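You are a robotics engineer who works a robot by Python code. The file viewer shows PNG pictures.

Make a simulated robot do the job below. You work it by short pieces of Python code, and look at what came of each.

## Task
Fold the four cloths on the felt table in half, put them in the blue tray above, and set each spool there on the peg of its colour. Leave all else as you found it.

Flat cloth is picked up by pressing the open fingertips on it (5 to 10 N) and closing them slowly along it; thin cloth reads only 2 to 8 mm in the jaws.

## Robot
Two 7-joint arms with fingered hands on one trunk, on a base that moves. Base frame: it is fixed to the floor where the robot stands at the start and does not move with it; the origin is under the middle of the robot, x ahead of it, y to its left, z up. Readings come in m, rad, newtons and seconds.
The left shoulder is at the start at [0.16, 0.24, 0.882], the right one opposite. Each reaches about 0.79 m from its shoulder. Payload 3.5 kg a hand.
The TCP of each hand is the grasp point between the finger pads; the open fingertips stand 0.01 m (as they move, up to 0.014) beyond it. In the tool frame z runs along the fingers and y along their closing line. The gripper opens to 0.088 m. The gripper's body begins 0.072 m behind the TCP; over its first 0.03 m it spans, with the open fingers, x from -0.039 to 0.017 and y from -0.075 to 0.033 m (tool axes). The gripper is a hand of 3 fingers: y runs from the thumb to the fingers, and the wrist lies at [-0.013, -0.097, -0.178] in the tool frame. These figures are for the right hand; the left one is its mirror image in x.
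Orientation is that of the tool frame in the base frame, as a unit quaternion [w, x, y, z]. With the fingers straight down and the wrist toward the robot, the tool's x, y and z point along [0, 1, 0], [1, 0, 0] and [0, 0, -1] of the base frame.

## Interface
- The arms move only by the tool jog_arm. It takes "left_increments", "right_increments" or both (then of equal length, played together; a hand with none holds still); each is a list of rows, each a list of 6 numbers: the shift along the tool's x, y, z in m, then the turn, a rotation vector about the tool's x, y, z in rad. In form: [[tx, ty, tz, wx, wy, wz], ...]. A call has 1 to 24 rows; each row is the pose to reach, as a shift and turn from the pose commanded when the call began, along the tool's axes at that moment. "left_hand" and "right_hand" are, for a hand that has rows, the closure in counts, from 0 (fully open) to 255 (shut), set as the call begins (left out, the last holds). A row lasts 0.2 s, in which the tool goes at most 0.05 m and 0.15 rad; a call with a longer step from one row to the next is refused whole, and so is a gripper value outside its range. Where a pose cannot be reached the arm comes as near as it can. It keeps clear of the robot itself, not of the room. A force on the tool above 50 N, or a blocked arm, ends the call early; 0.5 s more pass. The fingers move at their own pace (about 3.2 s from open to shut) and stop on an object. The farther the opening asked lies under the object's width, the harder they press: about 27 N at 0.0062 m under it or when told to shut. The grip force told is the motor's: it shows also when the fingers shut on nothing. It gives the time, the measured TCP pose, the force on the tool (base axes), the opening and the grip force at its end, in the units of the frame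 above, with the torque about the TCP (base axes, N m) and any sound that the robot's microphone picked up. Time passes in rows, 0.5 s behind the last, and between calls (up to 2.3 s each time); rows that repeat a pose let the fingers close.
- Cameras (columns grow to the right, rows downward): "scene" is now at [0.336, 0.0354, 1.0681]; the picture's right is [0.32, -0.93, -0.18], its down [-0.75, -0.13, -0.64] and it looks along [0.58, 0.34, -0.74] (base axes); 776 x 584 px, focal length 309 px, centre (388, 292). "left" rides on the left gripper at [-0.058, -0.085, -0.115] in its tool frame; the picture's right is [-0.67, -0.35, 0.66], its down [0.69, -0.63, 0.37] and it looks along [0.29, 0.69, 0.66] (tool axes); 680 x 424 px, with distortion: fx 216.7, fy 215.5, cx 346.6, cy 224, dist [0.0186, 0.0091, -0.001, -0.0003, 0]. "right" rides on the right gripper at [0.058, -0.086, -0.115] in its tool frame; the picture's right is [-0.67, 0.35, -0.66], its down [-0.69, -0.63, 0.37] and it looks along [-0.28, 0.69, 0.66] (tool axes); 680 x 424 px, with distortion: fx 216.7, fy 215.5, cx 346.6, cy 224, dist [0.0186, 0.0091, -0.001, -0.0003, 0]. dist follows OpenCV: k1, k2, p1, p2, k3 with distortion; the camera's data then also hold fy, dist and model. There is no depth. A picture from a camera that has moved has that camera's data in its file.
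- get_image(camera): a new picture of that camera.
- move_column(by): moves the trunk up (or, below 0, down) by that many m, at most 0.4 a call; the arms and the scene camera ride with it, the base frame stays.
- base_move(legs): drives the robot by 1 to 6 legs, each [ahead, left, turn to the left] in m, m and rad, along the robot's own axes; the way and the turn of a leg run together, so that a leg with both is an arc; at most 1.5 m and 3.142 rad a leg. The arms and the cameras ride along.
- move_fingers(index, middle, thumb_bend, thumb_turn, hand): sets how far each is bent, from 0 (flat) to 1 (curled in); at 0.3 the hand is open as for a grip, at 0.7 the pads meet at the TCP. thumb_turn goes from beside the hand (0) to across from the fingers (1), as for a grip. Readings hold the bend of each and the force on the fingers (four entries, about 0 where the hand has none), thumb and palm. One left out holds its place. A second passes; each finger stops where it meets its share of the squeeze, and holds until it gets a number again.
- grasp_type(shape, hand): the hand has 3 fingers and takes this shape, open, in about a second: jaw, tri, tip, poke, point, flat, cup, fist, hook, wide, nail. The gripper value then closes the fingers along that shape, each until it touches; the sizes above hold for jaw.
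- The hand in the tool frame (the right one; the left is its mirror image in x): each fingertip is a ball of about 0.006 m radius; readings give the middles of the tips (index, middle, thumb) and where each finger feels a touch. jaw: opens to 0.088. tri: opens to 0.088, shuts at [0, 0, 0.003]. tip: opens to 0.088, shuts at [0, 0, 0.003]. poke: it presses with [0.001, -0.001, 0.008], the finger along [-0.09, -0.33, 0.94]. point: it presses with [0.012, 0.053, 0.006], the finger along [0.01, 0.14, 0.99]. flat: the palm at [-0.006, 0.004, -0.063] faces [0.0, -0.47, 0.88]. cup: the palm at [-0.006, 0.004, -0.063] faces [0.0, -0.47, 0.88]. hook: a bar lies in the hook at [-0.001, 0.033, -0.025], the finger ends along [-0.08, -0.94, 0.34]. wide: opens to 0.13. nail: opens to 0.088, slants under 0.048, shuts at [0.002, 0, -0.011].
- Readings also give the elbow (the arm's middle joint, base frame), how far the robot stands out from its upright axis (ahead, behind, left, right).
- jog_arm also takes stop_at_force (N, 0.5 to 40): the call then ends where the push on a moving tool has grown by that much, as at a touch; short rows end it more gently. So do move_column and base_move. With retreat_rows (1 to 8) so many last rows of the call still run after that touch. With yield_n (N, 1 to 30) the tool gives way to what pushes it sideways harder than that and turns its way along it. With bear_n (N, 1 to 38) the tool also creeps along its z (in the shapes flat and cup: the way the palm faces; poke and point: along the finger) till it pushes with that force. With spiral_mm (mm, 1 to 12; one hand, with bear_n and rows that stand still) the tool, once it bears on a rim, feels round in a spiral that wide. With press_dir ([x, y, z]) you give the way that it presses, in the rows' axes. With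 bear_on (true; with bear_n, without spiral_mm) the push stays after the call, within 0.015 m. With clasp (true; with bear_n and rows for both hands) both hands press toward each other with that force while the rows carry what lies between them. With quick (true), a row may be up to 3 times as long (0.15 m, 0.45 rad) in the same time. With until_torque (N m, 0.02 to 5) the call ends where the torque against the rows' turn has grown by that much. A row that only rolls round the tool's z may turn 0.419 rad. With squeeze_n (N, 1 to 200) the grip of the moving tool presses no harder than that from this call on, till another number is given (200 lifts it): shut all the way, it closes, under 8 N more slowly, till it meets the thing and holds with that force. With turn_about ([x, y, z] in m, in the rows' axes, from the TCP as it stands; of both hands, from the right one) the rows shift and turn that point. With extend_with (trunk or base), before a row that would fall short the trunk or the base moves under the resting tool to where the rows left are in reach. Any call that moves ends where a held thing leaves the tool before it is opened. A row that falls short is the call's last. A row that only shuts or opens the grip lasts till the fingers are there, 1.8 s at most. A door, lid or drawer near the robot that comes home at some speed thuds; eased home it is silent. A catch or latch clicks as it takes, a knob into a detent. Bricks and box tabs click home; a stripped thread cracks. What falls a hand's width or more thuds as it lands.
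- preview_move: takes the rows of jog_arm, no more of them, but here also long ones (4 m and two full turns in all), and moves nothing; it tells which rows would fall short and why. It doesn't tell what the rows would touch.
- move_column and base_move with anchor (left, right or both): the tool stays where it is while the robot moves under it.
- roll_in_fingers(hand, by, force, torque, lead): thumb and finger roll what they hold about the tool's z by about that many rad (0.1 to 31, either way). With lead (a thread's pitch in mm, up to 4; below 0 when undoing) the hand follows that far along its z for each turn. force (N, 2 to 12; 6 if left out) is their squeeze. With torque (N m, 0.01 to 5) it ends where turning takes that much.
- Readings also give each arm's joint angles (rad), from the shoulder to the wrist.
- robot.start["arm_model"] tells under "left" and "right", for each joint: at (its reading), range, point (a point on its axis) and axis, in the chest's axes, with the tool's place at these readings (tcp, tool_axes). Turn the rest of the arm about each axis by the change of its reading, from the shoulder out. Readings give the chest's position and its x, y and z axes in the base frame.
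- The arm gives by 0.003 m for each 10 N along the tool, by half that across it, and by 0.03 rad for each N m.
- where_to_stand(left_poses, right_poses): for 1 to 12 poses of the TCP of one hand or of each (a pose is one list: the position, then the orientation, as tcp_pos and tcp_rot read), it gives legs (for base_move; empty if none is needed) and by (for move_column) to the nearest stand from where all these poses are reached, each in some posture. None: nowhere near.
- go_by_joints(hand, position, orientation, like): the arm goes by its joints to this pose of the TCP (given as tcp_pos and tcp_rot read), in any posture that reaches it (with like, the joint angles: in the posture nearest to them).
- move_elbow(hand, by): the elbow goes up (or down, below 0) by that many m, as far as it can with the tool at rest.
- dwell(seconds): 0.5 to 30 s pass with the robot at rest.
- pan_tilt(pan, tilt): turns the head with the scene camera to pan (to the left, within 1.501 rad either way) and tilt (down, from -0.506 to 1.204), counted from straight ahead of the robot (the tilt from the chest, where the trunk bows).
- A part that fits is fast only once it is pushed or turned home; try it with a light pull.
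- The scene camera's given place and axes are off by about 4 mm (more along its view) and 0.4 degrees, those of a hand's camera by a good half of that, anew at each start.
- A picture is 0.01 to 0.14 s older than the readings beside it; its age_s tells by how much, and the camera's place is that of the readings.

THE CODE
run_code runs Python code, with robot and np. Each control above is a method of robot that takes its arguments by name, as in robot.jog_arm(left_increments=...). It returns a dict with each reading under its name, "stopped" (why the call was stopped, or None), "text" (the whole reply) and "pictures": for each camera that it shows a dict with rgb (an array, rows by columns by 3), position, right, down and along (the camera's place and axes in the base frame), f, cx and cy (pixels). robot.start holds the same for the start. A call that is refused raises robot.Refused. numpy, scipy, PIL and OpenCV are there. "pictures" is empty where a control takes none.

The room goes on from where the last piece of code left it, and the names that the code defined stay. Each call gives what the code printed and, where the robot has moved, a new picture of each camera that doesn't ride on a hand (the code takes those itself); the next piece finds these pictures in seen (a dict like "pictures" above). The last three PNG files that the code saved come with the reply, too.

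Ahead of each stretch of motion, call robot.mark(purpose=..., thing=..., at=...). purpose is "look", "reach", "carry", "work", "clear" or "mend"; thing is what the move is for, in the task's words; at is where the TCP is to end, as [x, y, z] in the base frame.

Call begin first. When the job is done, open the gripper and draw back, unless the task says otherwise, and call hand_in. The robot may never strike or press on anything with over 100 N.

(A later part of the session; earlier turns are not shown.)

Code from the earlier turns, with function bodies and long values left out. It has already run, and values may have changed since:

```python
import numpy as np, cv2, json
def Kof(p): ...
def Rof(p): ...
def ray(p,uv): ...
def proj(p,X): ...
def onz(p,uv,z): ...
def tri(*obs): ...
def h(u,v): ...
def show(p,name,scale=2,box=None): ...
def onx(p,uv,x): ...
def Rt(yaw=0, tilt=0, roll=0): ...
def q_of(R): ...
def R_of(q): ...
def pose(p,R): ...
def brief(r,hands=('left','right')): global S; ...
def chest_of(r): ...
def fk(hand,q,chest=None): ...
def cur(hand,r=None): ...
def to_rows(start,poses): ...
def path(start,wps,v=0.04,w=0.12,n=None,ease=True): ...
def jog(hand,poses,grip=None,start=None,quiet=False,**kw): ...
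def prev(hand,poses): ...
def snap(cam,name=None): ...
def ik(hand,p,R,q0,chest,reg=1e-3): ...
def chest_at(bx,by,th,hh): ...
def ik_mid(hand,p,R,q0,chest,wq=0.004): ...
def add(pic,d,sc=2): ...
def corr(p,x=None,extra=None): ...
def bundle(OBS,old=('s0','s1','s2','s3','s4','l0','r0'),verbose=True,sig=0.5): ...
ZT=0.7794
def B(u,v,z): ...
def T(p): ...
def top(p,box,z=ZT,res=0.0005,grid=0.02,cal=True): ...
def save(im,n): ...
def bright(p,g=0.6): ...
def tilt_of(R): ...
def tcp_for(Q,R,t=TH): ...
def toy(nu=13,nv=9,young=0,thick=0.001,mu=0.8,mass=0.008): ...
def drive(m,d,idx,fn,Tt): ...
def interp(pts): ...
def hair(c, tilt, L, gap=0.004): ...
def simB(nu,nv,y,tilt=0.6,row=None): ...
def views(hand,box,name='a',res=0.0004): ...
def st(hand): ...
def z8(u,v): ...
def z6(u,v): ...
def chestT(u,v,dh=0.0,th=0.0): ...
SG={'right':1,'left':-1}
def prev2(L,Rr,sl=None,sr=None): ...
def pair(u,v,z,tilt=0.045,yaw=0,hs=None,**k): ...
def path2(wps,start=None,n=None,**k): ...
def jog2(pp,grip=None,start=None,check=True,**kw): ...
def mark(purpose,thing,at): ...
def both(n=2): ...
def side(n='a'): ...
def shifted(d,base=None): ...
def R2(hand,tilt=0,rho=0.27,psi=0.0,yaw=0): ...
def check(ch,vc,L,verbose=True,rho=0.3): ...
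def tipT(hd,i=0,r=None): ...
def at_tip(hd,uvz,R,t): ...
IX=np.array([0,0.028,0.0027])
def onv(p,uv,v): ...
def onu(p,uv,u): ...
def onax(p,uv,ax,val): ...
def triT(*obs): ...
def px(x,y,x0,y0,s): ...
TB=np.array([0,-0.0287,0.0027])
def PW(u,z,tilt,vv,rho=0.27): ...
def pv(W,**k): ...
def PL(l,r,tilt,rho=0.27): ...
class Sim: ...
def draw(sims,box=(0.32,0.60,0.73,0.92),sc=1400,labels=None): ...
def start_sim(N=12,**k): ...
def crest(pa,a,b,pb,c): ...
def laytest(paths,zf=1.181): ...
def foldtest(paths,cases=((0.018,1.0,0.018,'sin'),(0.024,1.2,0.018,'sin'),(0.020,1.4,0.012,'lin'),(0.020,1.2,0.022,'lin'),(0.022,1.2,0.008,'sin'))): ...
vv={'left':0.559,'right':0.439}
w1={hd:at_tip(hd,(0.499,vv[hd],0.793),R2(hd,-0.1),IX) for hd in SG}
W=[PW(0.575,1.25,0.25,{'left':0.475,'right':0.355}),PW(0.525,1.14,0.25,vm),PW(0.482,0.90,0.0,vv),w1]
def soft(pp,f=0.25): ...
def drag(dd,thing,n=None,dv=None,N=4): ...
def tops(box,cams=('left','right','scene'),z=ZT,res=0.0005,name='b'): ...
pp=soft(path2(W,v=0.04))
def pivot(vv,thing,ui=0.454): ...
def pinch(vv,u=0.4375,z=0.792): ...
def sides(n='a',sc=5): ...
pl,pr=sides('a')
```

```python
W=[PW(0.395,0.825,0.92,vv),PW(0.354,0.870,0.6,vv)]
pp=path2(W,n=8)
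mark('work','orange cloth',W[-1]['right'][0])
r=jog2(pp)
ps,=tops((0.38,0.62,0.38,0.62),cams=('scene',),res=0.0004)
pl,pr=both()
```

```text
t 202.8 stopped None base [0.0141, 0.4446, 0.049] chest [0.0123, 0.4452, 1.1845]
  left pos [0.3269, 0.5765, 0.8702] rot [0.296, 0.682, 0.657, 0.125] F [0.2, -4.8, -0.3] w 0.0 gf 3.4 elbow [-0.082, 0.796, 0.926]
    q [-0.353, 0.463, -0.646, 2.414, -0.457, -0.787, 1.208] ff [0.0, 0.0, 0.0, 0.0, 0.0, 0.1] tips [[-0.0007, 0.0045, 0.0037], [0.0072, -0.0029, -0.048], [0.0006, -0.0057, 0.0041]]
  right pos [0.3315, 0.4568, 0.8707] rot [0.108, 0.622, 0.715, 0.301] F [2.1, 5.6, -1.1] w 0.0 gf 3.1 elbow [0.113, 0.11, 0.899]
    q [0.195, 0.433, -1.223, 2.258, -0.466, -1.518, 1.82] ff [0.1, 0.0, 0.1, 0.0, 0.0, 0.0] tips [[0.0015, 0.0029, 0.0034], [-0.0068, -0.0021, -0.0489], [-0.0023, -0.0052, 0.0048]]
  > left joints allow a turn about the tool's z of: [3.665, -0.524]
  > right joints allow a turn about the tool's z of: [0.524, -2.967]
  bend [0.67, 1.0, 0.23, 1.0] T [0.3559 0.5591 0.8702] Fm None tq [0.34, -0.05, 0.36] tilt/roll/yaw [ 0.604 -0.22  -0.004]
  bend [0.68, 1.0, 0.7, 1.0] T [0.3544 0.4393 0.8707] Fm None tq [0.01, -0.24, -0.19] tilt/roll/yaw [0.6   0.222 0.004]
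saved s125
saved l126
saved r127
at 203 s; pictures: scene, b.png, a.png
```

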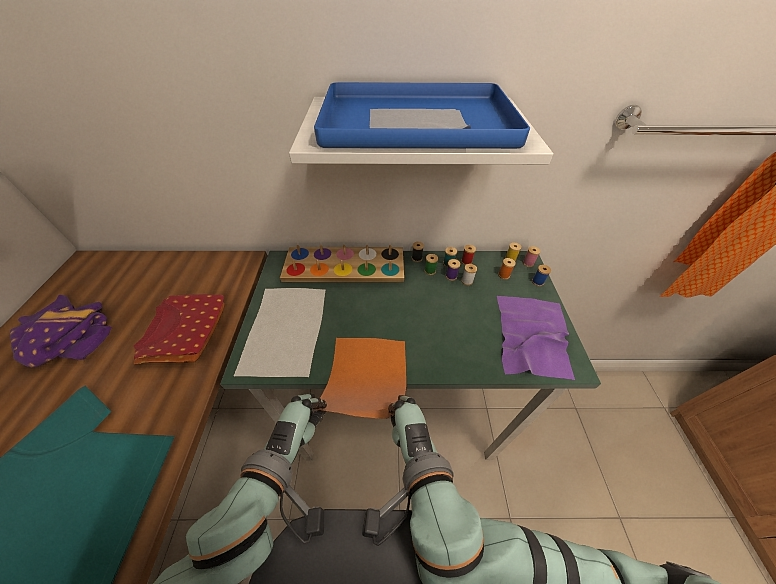

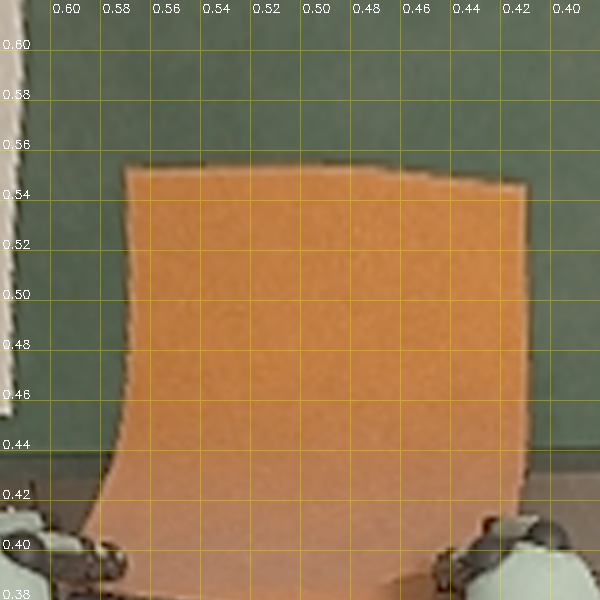

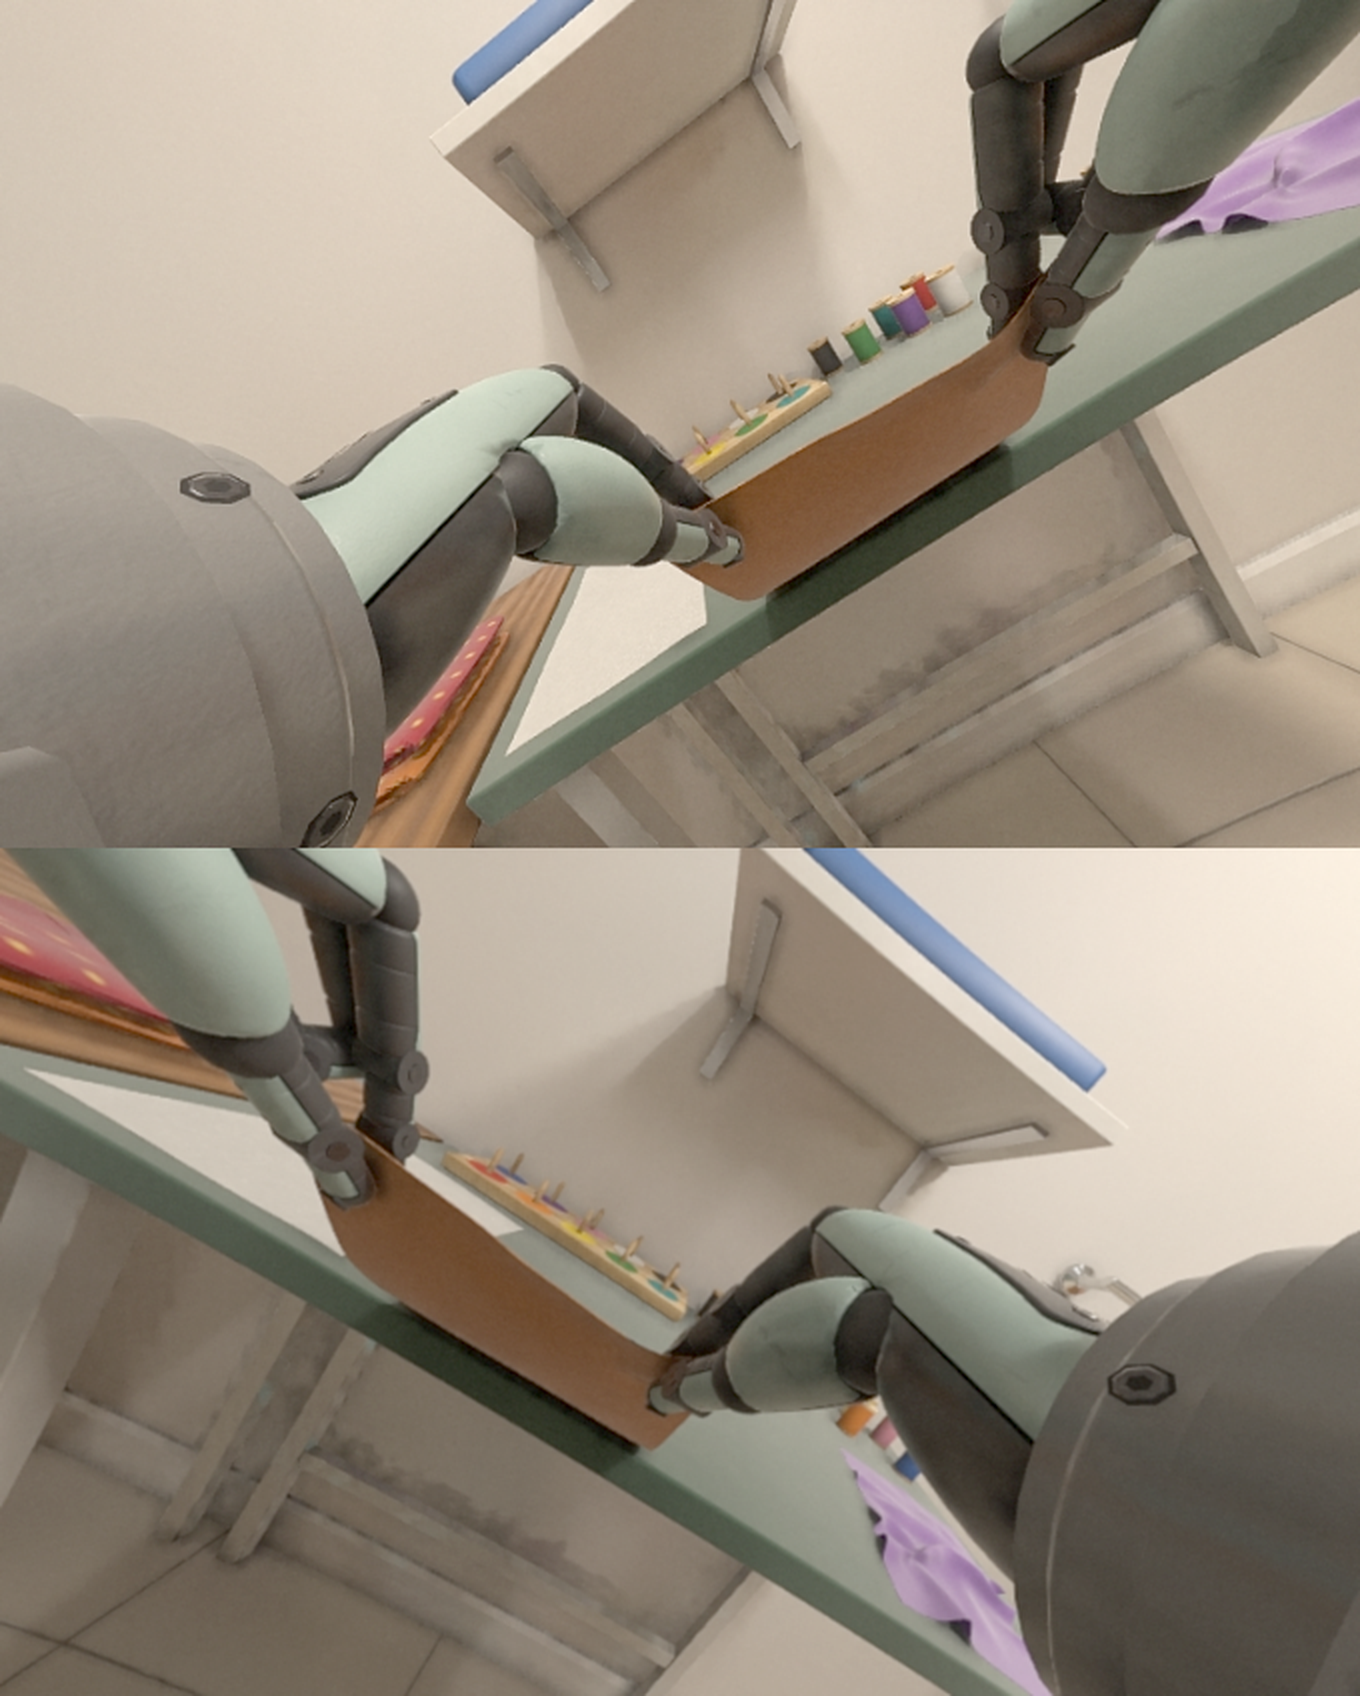

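```python
W=[PL((0.353,0.559,0.879),(0.362,0.439,0.878),0.48),
   PL((0.395,0.556,0.893),(0.397,0.436,0.891),0.2),
   PL((0.457,0.552,0.865),(0.455,0.432,0.863),-0.2),
   PL((0.502,0.551,0.820),(0.498,0.431,0.819),-0.48),
   PL((0.528,0.551,0.801),(0.523,0.431,0.801),-0.6)]
pp=path2(W,n=18)
mark('work','orange cloth',W[-1]['right'][0])
r=jog2(pp)
pl,pr,ps=tops((0.40,0.58,0.38,0.61),res=0.0004)
show(np.vstack([bright(pl)[130:410,310:680],bright(pr)[130:410,20:390]]),'a',3)
```

```text
Traceback (most recent call last):
  File "code100", line 8, in <module>
    r=jog2(pp)
  File "code42", line 18, in jog2
    if 'every row is in reach' not in t: raise RuntimeError(t)
                                         ^^^^^^^^^^^^^^^^^^^^^
RuntimeError: left hand would fall short: row 4 (row 4: joint 4 at its end (1 is at the shoulder); short by 0.005 m and 0.035 rad; another posture of the arm reaches the last pose; with extend_with the robot looks for a place from which the rows are in reach)
left fingertips at the last pose, as now bent (base frame): [[0.502, 0.576, 0.794], [0.52, 0.598, 0.837], [0.493, 0.577, 0.8]]
right fingertips at the last pose, as now bent (base frame): [[0.501, 0.458, 0.797], [0.524, 0.438, 0.837], [0.494, 0.455, 0.8]]
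at 204 s; pictures: scene
```

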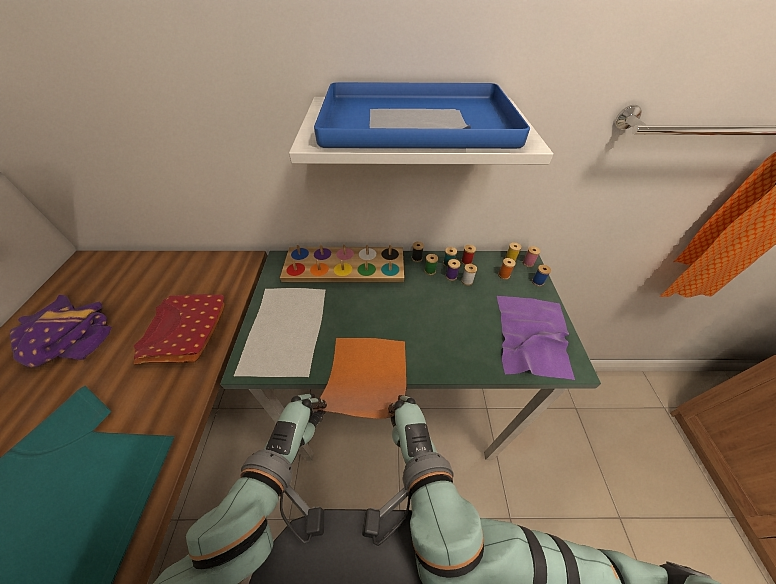

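```python
W=[PL((0.353,0.559,0.878),(0.362,0.439,0.877),0.64),
   PL((0.398,0.556,0.890),(0.399,0.436,0.889),0.42),
   PL((0.457,0.552,0.865),(0.455,0.432,0.863),-0.08),
   PL((0.502,0.551,0.820),(0.498,0.431,0.819),-0.45),
   PL((0.528,0.551,0.801),(0.523,0.431,0.801),-0.6)]
pp=path2(W,n=18)
mark('work','orange cloth',W[-1]['right'][0])
r=jog2(pp)
pl,pr,ps=tops((0.40,0.58,0.38,0.61),res=0.0004)
show(np.vstack([bright(pl)[130:410,310:680],bright(pr)[130:410,20:390]]),'a',3)
```

```text
t 207.7 stopped None base [0.0142, 0.4446, 0.049] chest [0.0163, 0.4454, 1.1842]
  left pos [0.4999, 0.5771, 0.8006] rot [-0.111, 0.624, 0.713, -0.302] F [-1.5, -2.5, 1.9] w 0.0 gf 7.0 elbow [0.241, 0.73, 0.952]
    q [0.693, 0.223, -0.274, 1.34, 1.255, -2.065, 1.306] ff [0.0, 0.0, 0.0, 0.1, 0.0, 0.1] tips [[-0.004, 0.0047, 0.0038], [0.0072, -0.0029, -0.048], [0.0011, -0.0035, 0.0031]]
  right pos [0.5014, 0.457, 0.8005] rot [-0.299, 0.681, 0.658, -0.122] F [0.2, 2.0, -1.5] w 0.0 gf 6.6 elbow [0.299, 0.208, 0.979]
    q [0.846, 0.213, -0.597, 1.239, 1.3, -1.841, 1.47] ff [0.0, 0.0, 0.1, 0.0, 0.0, 0.0] tips [[0.0015, 0.0029, 0.0034], [-0.0072, -0.0002, -0.0489], [-0.0031, -0.004, 0.0028]]
  > left joints allow a turn about the tool's z of: [1.396, -1.396]
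  > right joints allow a turn about the tool's z of: [1.047, -1.396]
  bend [0.68, 1.0, 0.32, 1.0] T [0.5287 0.5509 0.8006] Fm None tq [0.26, -0.24, -0.18] tilt/roll/yaw [-0.605 -0.22  -0.002]
  bend [0.69, 1.0, 0.7, 1.0] T [0.524  0.4308 0.8005] Fm None tq [0.15, -0.31, 0.12] tilt/roll/yaw [-0.603  0.229  0.002]
saved l128
saved r129
saved s130
at 208 s; pictures: scene, b.png, a.png
```

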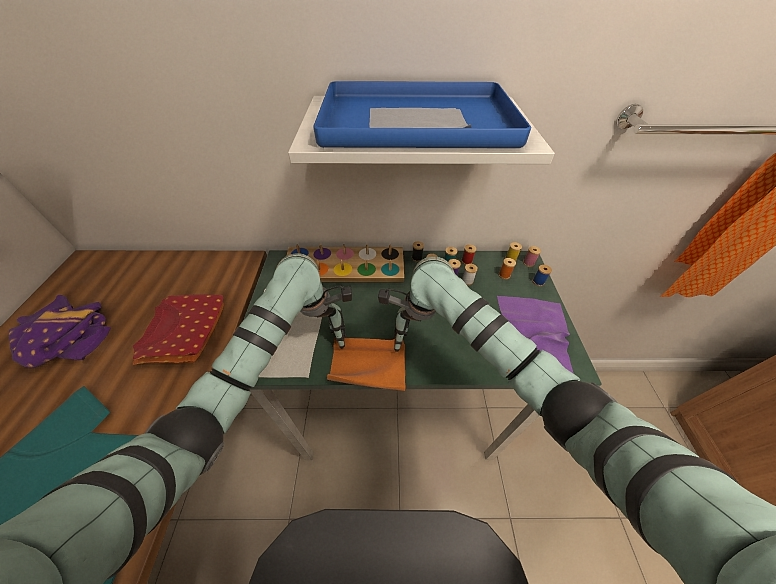

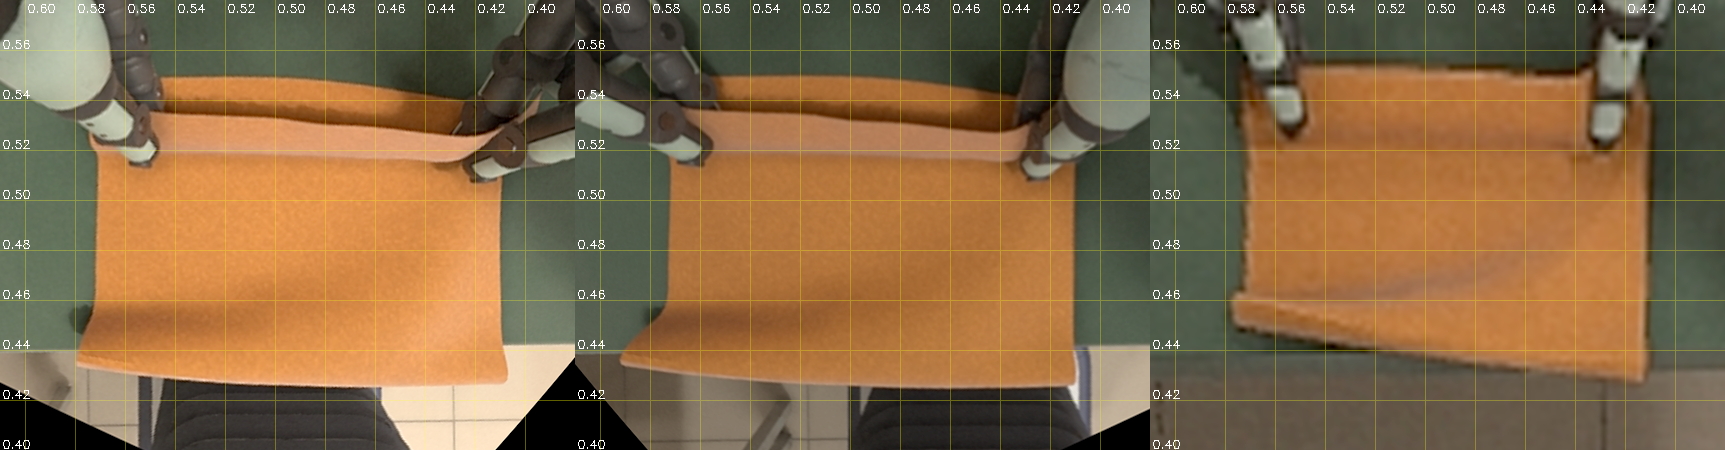

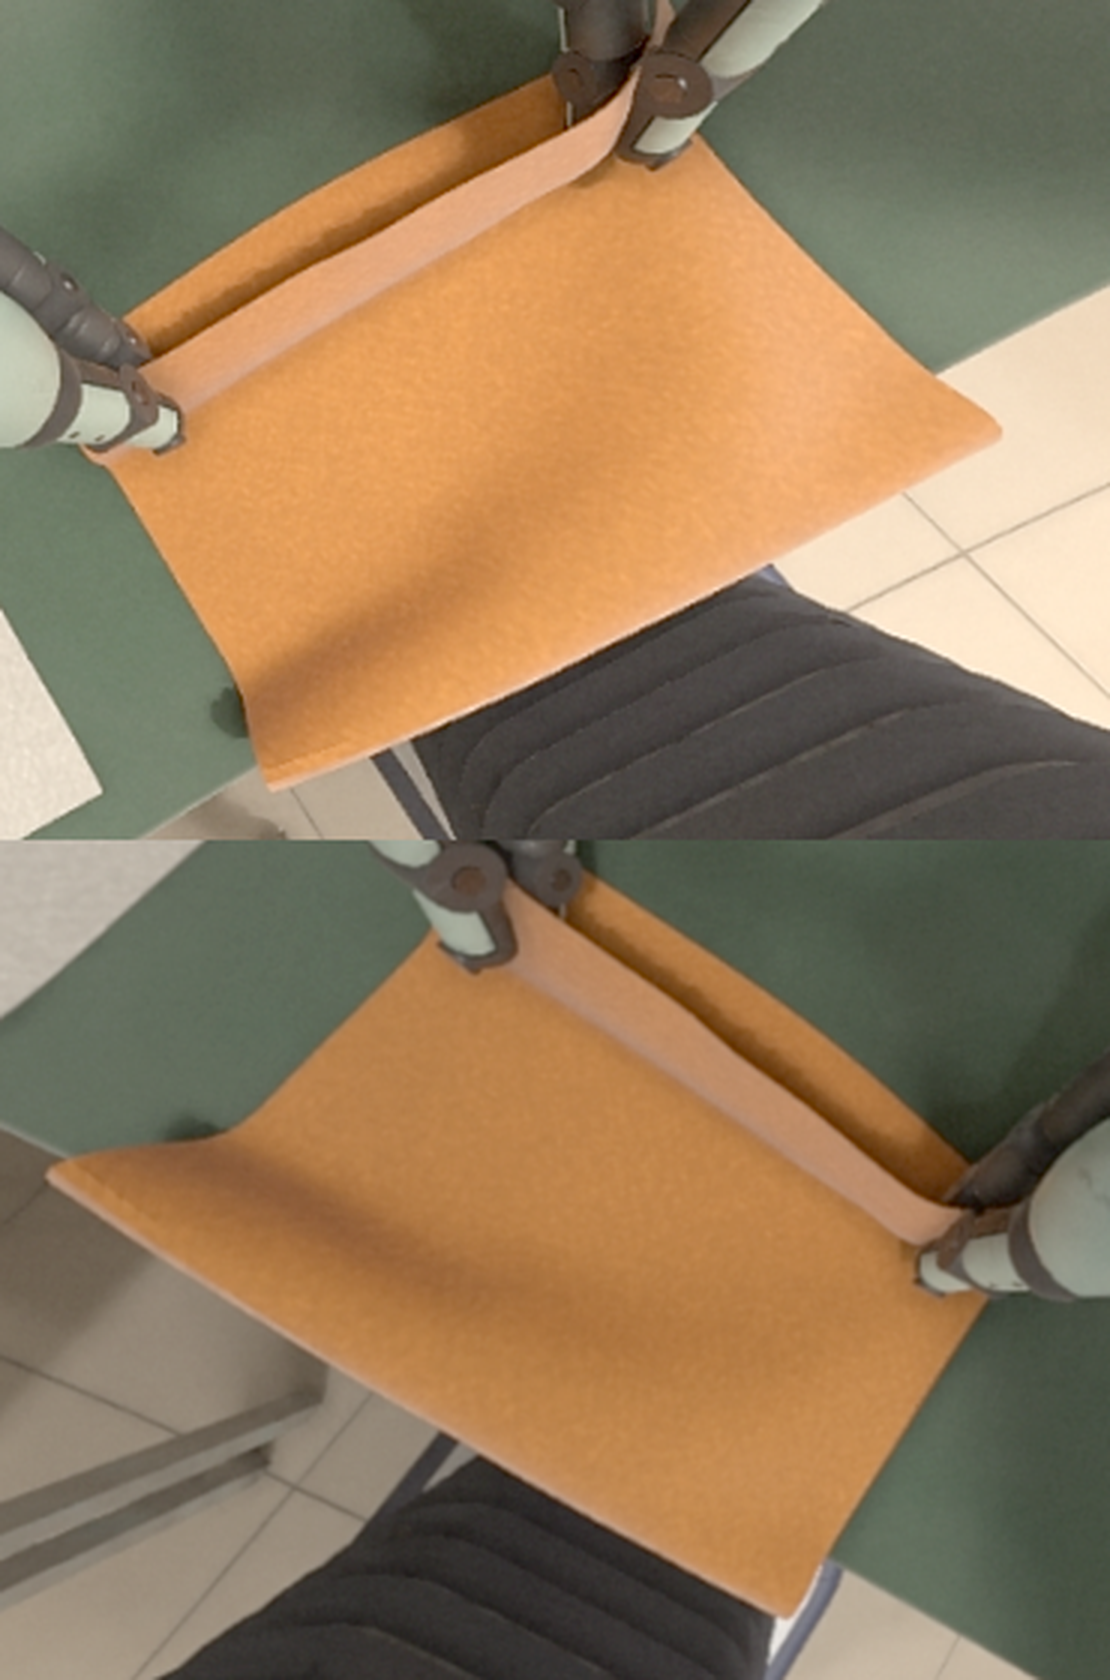

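```python
def letgo(thing,du=0.022):
    c={hd:T(cur(hd)[0]) for hd in SG}
    W=[PL((c['left'][0]+du,c['left'][1],0.811),(c['right'][0]+du,c['right'][1],0.811),-0.55),
       PL((c['left'][0]+du+0.003,c['left'][1],0.838),(c['right'][0]+du+0.003,c['right'][1],0.838),-0.38)]
    p1=path2(W[:1],n=7); p2=path2(W[1:],start=W[0],n=3)
    pp={hd:p1[hd]+p2[hd] for hd in SG}
    mark('clear',thing,W[-1]['right'][0])
    return jog2(pp,grip=130)
letgo('orange cloth')
pl,pr,ps=tops((0.40,0.58,0.38,0.61),res=0.0004)
show(np.vstack([bright(pl),bright(pr)]),'a',2)
```

```text
t 210.3 stopped None base [0.0142, 0.4446, 0.049] chest [0.0154, 0.4453, 1.1842]
  left pos [0.5241, 0.5792, 0.8376] rot [-0.032, 0.649, 0.726, -0.225] F [-0.6, -0.5, 1.9] w 0.043 gf 0.0 elbow [0.235, 0.741, 0.9501]
    q [0.67, 0.26, -0.281, 1.518, 1.129, -1.953, 1.274] ff [0.1, 0.1, 0.0, 0.0, 0.0, 0.0] tips [[0.0009, 0.0279, 0.003], [0.0064, -0.0039, -0.0387], [0.0, -0.0272, 0.0016]]
  right pos [0.5262, 0.4576, 0.8373] rot [-0.221, 0.688, 0.689, -0.045] F [0.6, 0.1, -0.8] w 0.0421 gf 0.1 elbow [0.301, 0.194, 0.981]
    q [0.843, 0.262, -0.613, 1.415, 1.148, -1.782, 1.491] ff [0.0, 0.1, 0.0, 0.0, 0.1, 0.0] tips [[0.0001, 0.0267, 0.0044], [-0.0076, -0.0029, -0.0401], [-0.0006, -0.0287, 0.0039]]
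  > left joints allow a turn about the tool's z of: [1.745, -1.745]
  > right joints allow a turn about the tool's z of: [1.396, -1.745]
  bend [0.5, 0.93, 0.5, 1.0] T [0.5529 0.5517 0.8376] Fm None tq [0.27, -0.07, -0.1] tilt/roll/yaw [-0.377 -0.248  0.01 ]
  bend [0.5, 0.93, 0.51, 1.0] T [0.5488 0.4302 0.8373] Fm None tq [0.1, -0.26, 0.07] tilt/roll/yaw [-0.375  0.245  0.001]
saved l131
saved r132
saved s133
at 210 s; pictures: scene, b.png, a.png
```

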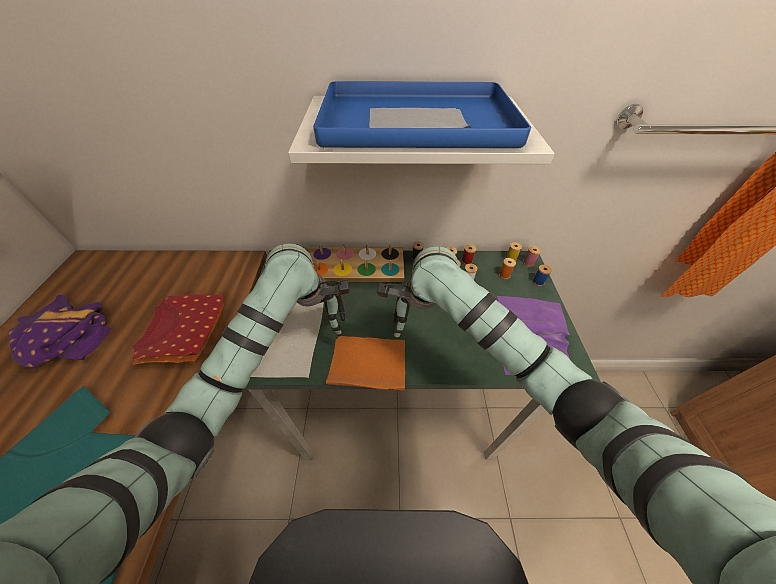

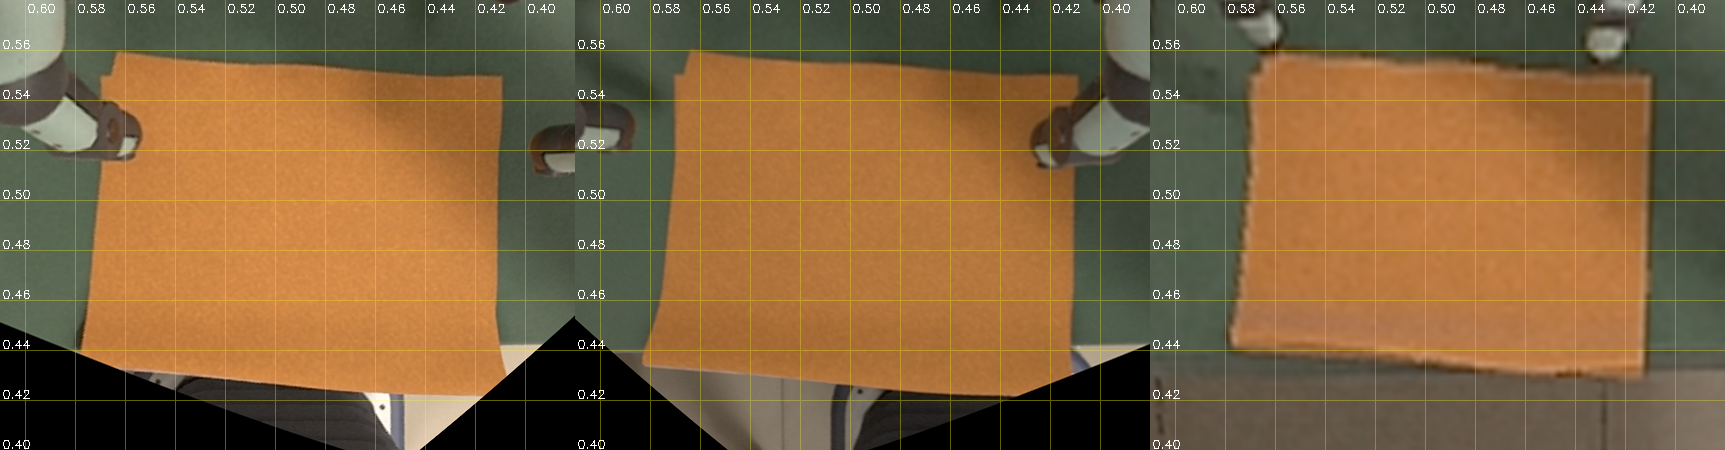

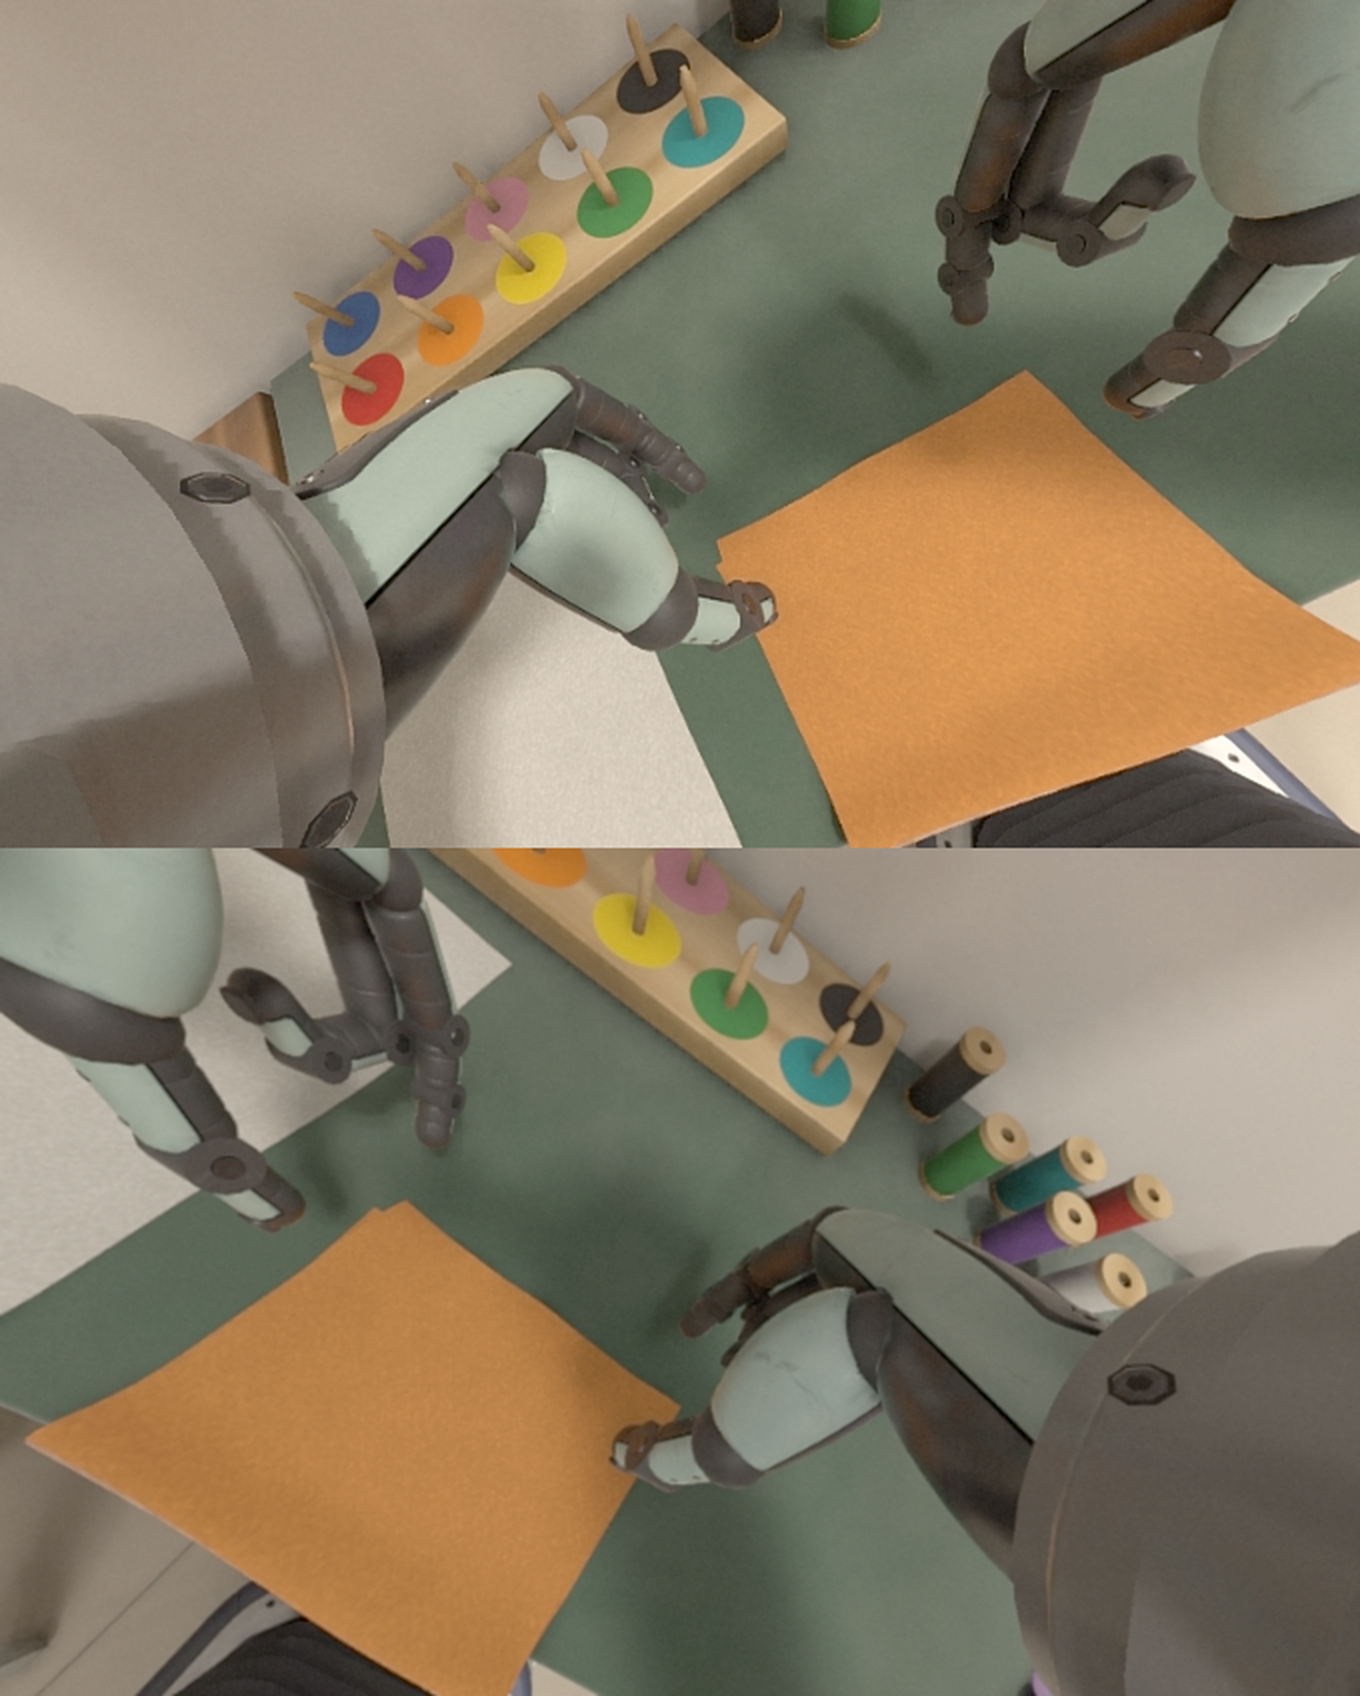

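```python
vv={'left':0.555,'right':0.433}
w1={hd:at_tip(hd,({'left':0.477,'right':0.466}[hd],vv[hd],0.797),R2(hd,-0.1),IX) for hd in SG}
W=[PL((0.49,0.554,0.826),(0.482,0.432,0.826),-0.2),w1]
pp=soft(path2(W,n=6))
mark('reach','orange cloth',w1['right'][0])
r=jog2(pp)
for hd in SG: print(hd,tipT(hd,0),tipT(hd,2))
drag({hd:0.4555-tipT(hd,0)[0] for hd in SG},'orange cloth')
pl,pr,ps=tops((0.39,0.58,0.38,0.61),res=0.0004)
show(np.hstack([bright(pl)[110:230,430:580],bright(pr)[110:230,100:250]]),'a',5)
```

```text
t 212.1 stopped None base [0.0142, 0.4446, 0.049] chest [0.0142, 0.4453, 1.1842]
  left pos [0.4201, 0.5784, 0.8027] rot [0.065, 0.679, 0.72, -0.13] F [0.8, -0.8, 1.4] w 0.043 gf 0.1 elbow [0.1, 0.776, 0.898]
    q [0.213, 0.342, -0.426, 2.033, 0.74, -1.641, 1.208] ff [0.1, 0.0, 0.0, 0.0, 0.0, 0.1] tips [[0.0009, 0.0279, 0.003], [0.0064, -0.0039, -0.0387], [0.0, -0.0272, 0.0016]]
  right pos [0.4158, 0.4548, 0.8032] rot [-0.13, 0.689, 0.711, 0.056] F [1.1, 1.4, 0.4] w 0.0421 gf 0.0 elbow [0.206, 0.144, 0.919]
    q [0.476, 0.351, -0.826, 1.943, 0.668, -1.698, 1.679] ff [0.1, 0.0, 0.0, 0.0, 0.1, 0.0] tips [[0.0001, 0.0267, 0.0044], [-0.0076, -0.0029, -0.0401], [-0.0006, -0.0287, 0.0039]]
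  > left joints allow a turn about the tool's z of: [5.061, -0.698]
  > right joints allow a turn about the tool's z of: [0.698, -1.222]
  bend [0.5, 0.93, 0.5, 1.0] T [0.449  0.5562 0.8027] Fm None tq [0.24, 0.19, -0.03] tilt/roll/yaw [-0.099 -0.273 -0.006]
  bend [0.5, 0.93, 0.51, 1.0] T [0.4384 0.433  0.8032] Fm None tq [-0.05, -0.13, 0.15] tilt/roll/yaw [-0.1    0.265 -0.006]
right [0.4646 0.4341 0.7963] [0.4095 0.4336 0.8022]
left [0.4765 0.5561 0.7968] [0.4218 0.556  0.8039]
t 214.2 stopped None base [0.0142, 0.4446, 0.049] chest [0.0138, 0.4454, 1.1842]
  left pos [0.3996, 0.5771, 0.7957] rot [0.065, 0.679, 0.72, -0.13] F [0.5, -1.2, 1.1] w 0.043 gf 0.1 elbow [0.08, 0.778, 0.895]
    q [0.152, 0.347, -0.447, 2.079, 0.702, -1.623, 1.21] ff [0.1, 0.0, 0.1, 0.0, 0.1, 0.0] tips [[0.0009, 0.0279, 0.003], [0.0064, -0.0039, -0.0387], [0.0, -0.0272, 0.0016]]
  right pos [0.4064, 0.4554, 0.7935] rot [-0.129, 0.688, 0.712, 0.057] F [1.3, 1.4, 3.3] w 0.0441 gf 0.1 elbow [0.198, 0.142, 0.915]
    q [0.449, 0.351, -0.848, 1.946, 0.623, -1.67, 1.679] ff [0.0, 0.0, 0.1, 0.0, 0.0, 0.0] tips [[0.0007, 0.0278, 0.0043], [-0.0076, -0.0029, -0.0401], [-0.0006, -0.0287, 0.0039]]
  > left joints allow a turn about the tool's z of: [5.061, -0.698]
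  > right joints allow a turn about the tool's z of: [0.698, -1.047]
  bend [0.5, 0.93, 0.5, 1.0] T [0.4285 0.556  0.7957] Fm None tq [0.29, 0.14, 0.07] tilt/roll/yaw [-0.099 -0.273 -0.006]
  bend [0.49, 0.93, 0.51, 1.0] T [0.4291 0.4341 0.7935] Fm None tq [0.18, -0.36, 0.15] tilt/roll/yaw [-0.096  0.265 -0.004]
right [0.4564 0.4358 0.7869] [0.4001 0.4346 0.7924]
left [0.456  0.5559 0.7898] [0.4013 0.5557 0.7969]
saved l134
saved r135
saved s136
at 214 s; pictures: scene, b.png, a.png
```

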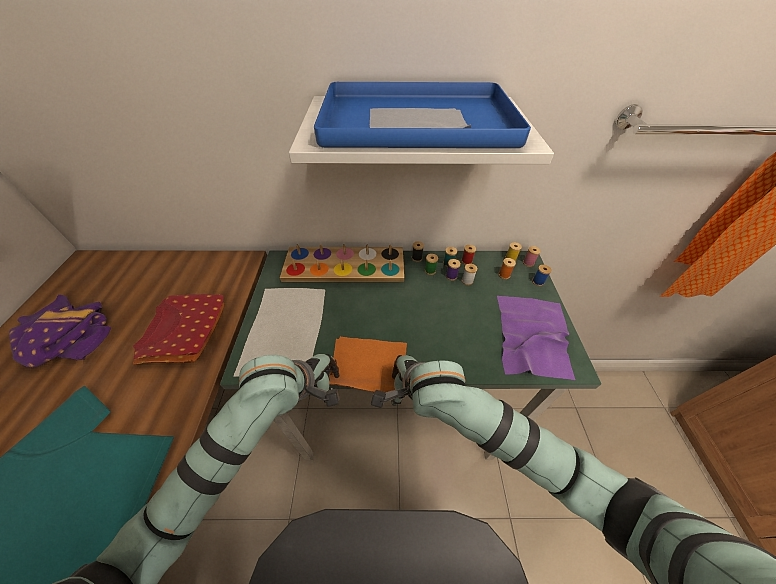

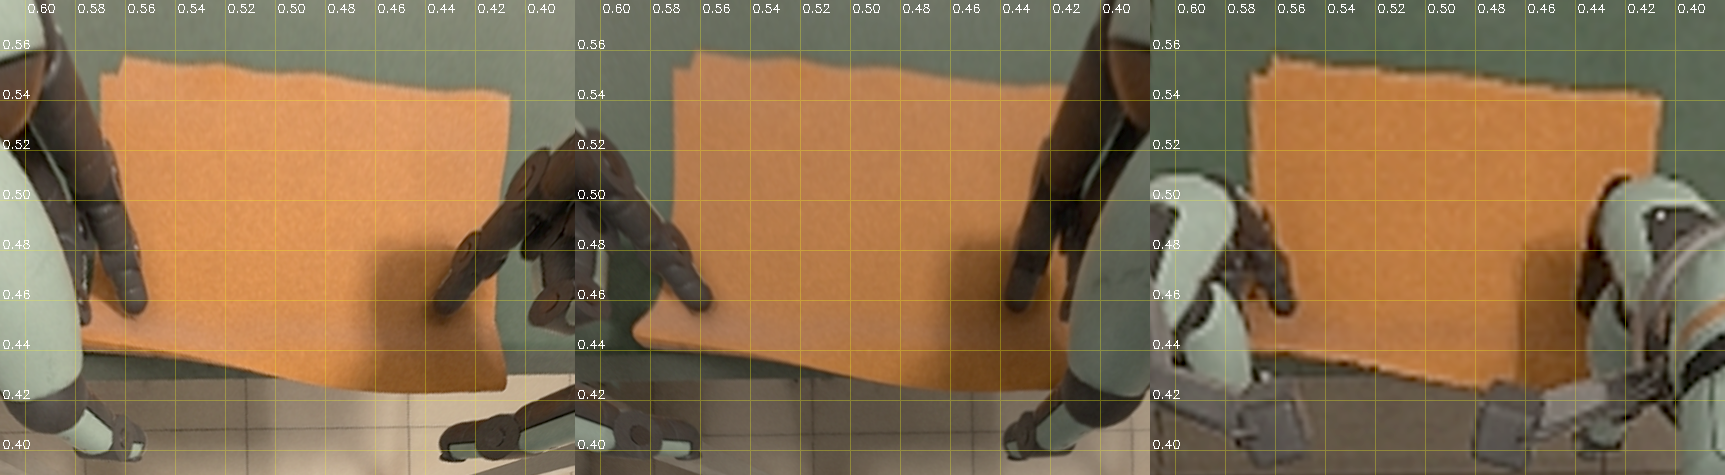

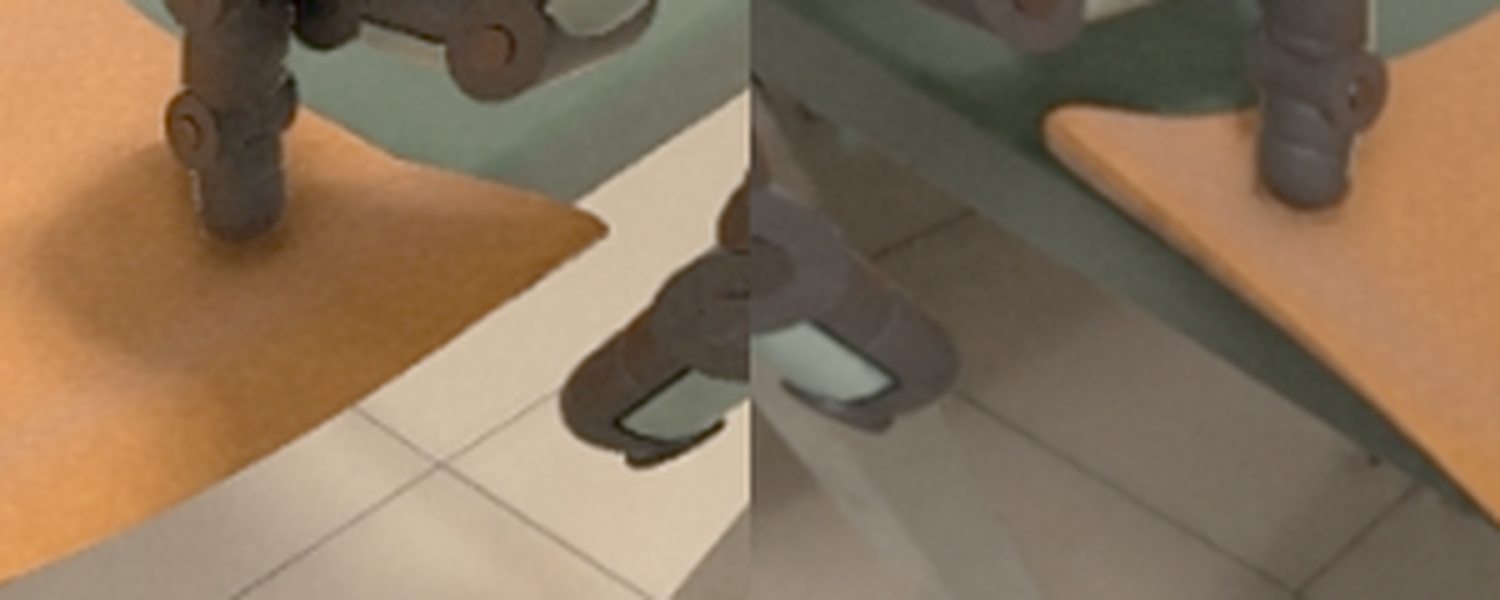

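```python
p,R=cur('left')
mark('mend','orange cloth',p)
jog('left',[(p+B(0.008,0,0.002),R),(p+B(0.019,0,0.002),R),(p+B(0.020,0,-0.0015),R)])
p,R=cur('left'); p=p+B(0,0,0.7872-tipT('left')[2]); d=0.4555-tipT('left')[0]
jog('left',[(p,R)]*2+[(p+B(d*a,0,0),R) for a in (0.15,0.4,0.65,0.87,1)],bear_n=4)
print(tipT('left'))
pl,pr,ps=tops((0.39,0.58,0.38,0.61),res=0.0004)
show(np.hstack([bright(pl)[110:230,430:580],bright(pr)[110:230,100:250]]),'a',5)
```

```text
t 215.3 stopped None base [0.0141, 0.4446, 0.049] chest [0.0136, 0.4451, 1.1842]
  left pos [0.4195, 0.5785, 0.7948] rot [0.064, 0.679, 0.72, -0.13] F [0.2, -0.2, 1.1] w 0.043 gf 0.1 elbow [0.097, 0.776, 0.897]
    q [0.204, 0.34, -0.431, 2.014, 0.721, -1.606, 1.19] ff [0.0, 0.0, 0.1, 0.0, 0.0, 0.0] tips [[0.0009, 0.0279, 0.003], [0.0064, -0.0039, -0.0387], [0.0, -0.0272, 0.0016]]
  > left joints allow a turn about the tool's z of: [5.061, -0.698]
t 217.1 stopped None base [0.0141, 0.4446, 0.049] chest [0.0134, 0.4452, 1.1842]
  left pos [0.3994, 0.5778, 0.7932] rot [0.065, 0.678, 0.72, -0.129] F [2.1, -1.5, 2.9] w 0.0431 gf 0.2 elbow [0.079, 0.778, 0.895]
    q [0.147, 0.347, -0.447, 2.073, 0.693, -1.607, 1.201] ff [0.0, 0.0, 0.0, 0.0, 0.0, 0.0] tips [[0.0008, 0.0264, 0.0024], [0.0064, -0.0039, -0.0387], [0.0, -0.0272, 0.0016]]
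  > left joints allow a turn about the tool's z of: [5.061, -0.698]
[0.4544 0.5567 0.7881]
saved l137
saved r138
saved s139
at 217 s; pictures: scene, b.png, a.png
```

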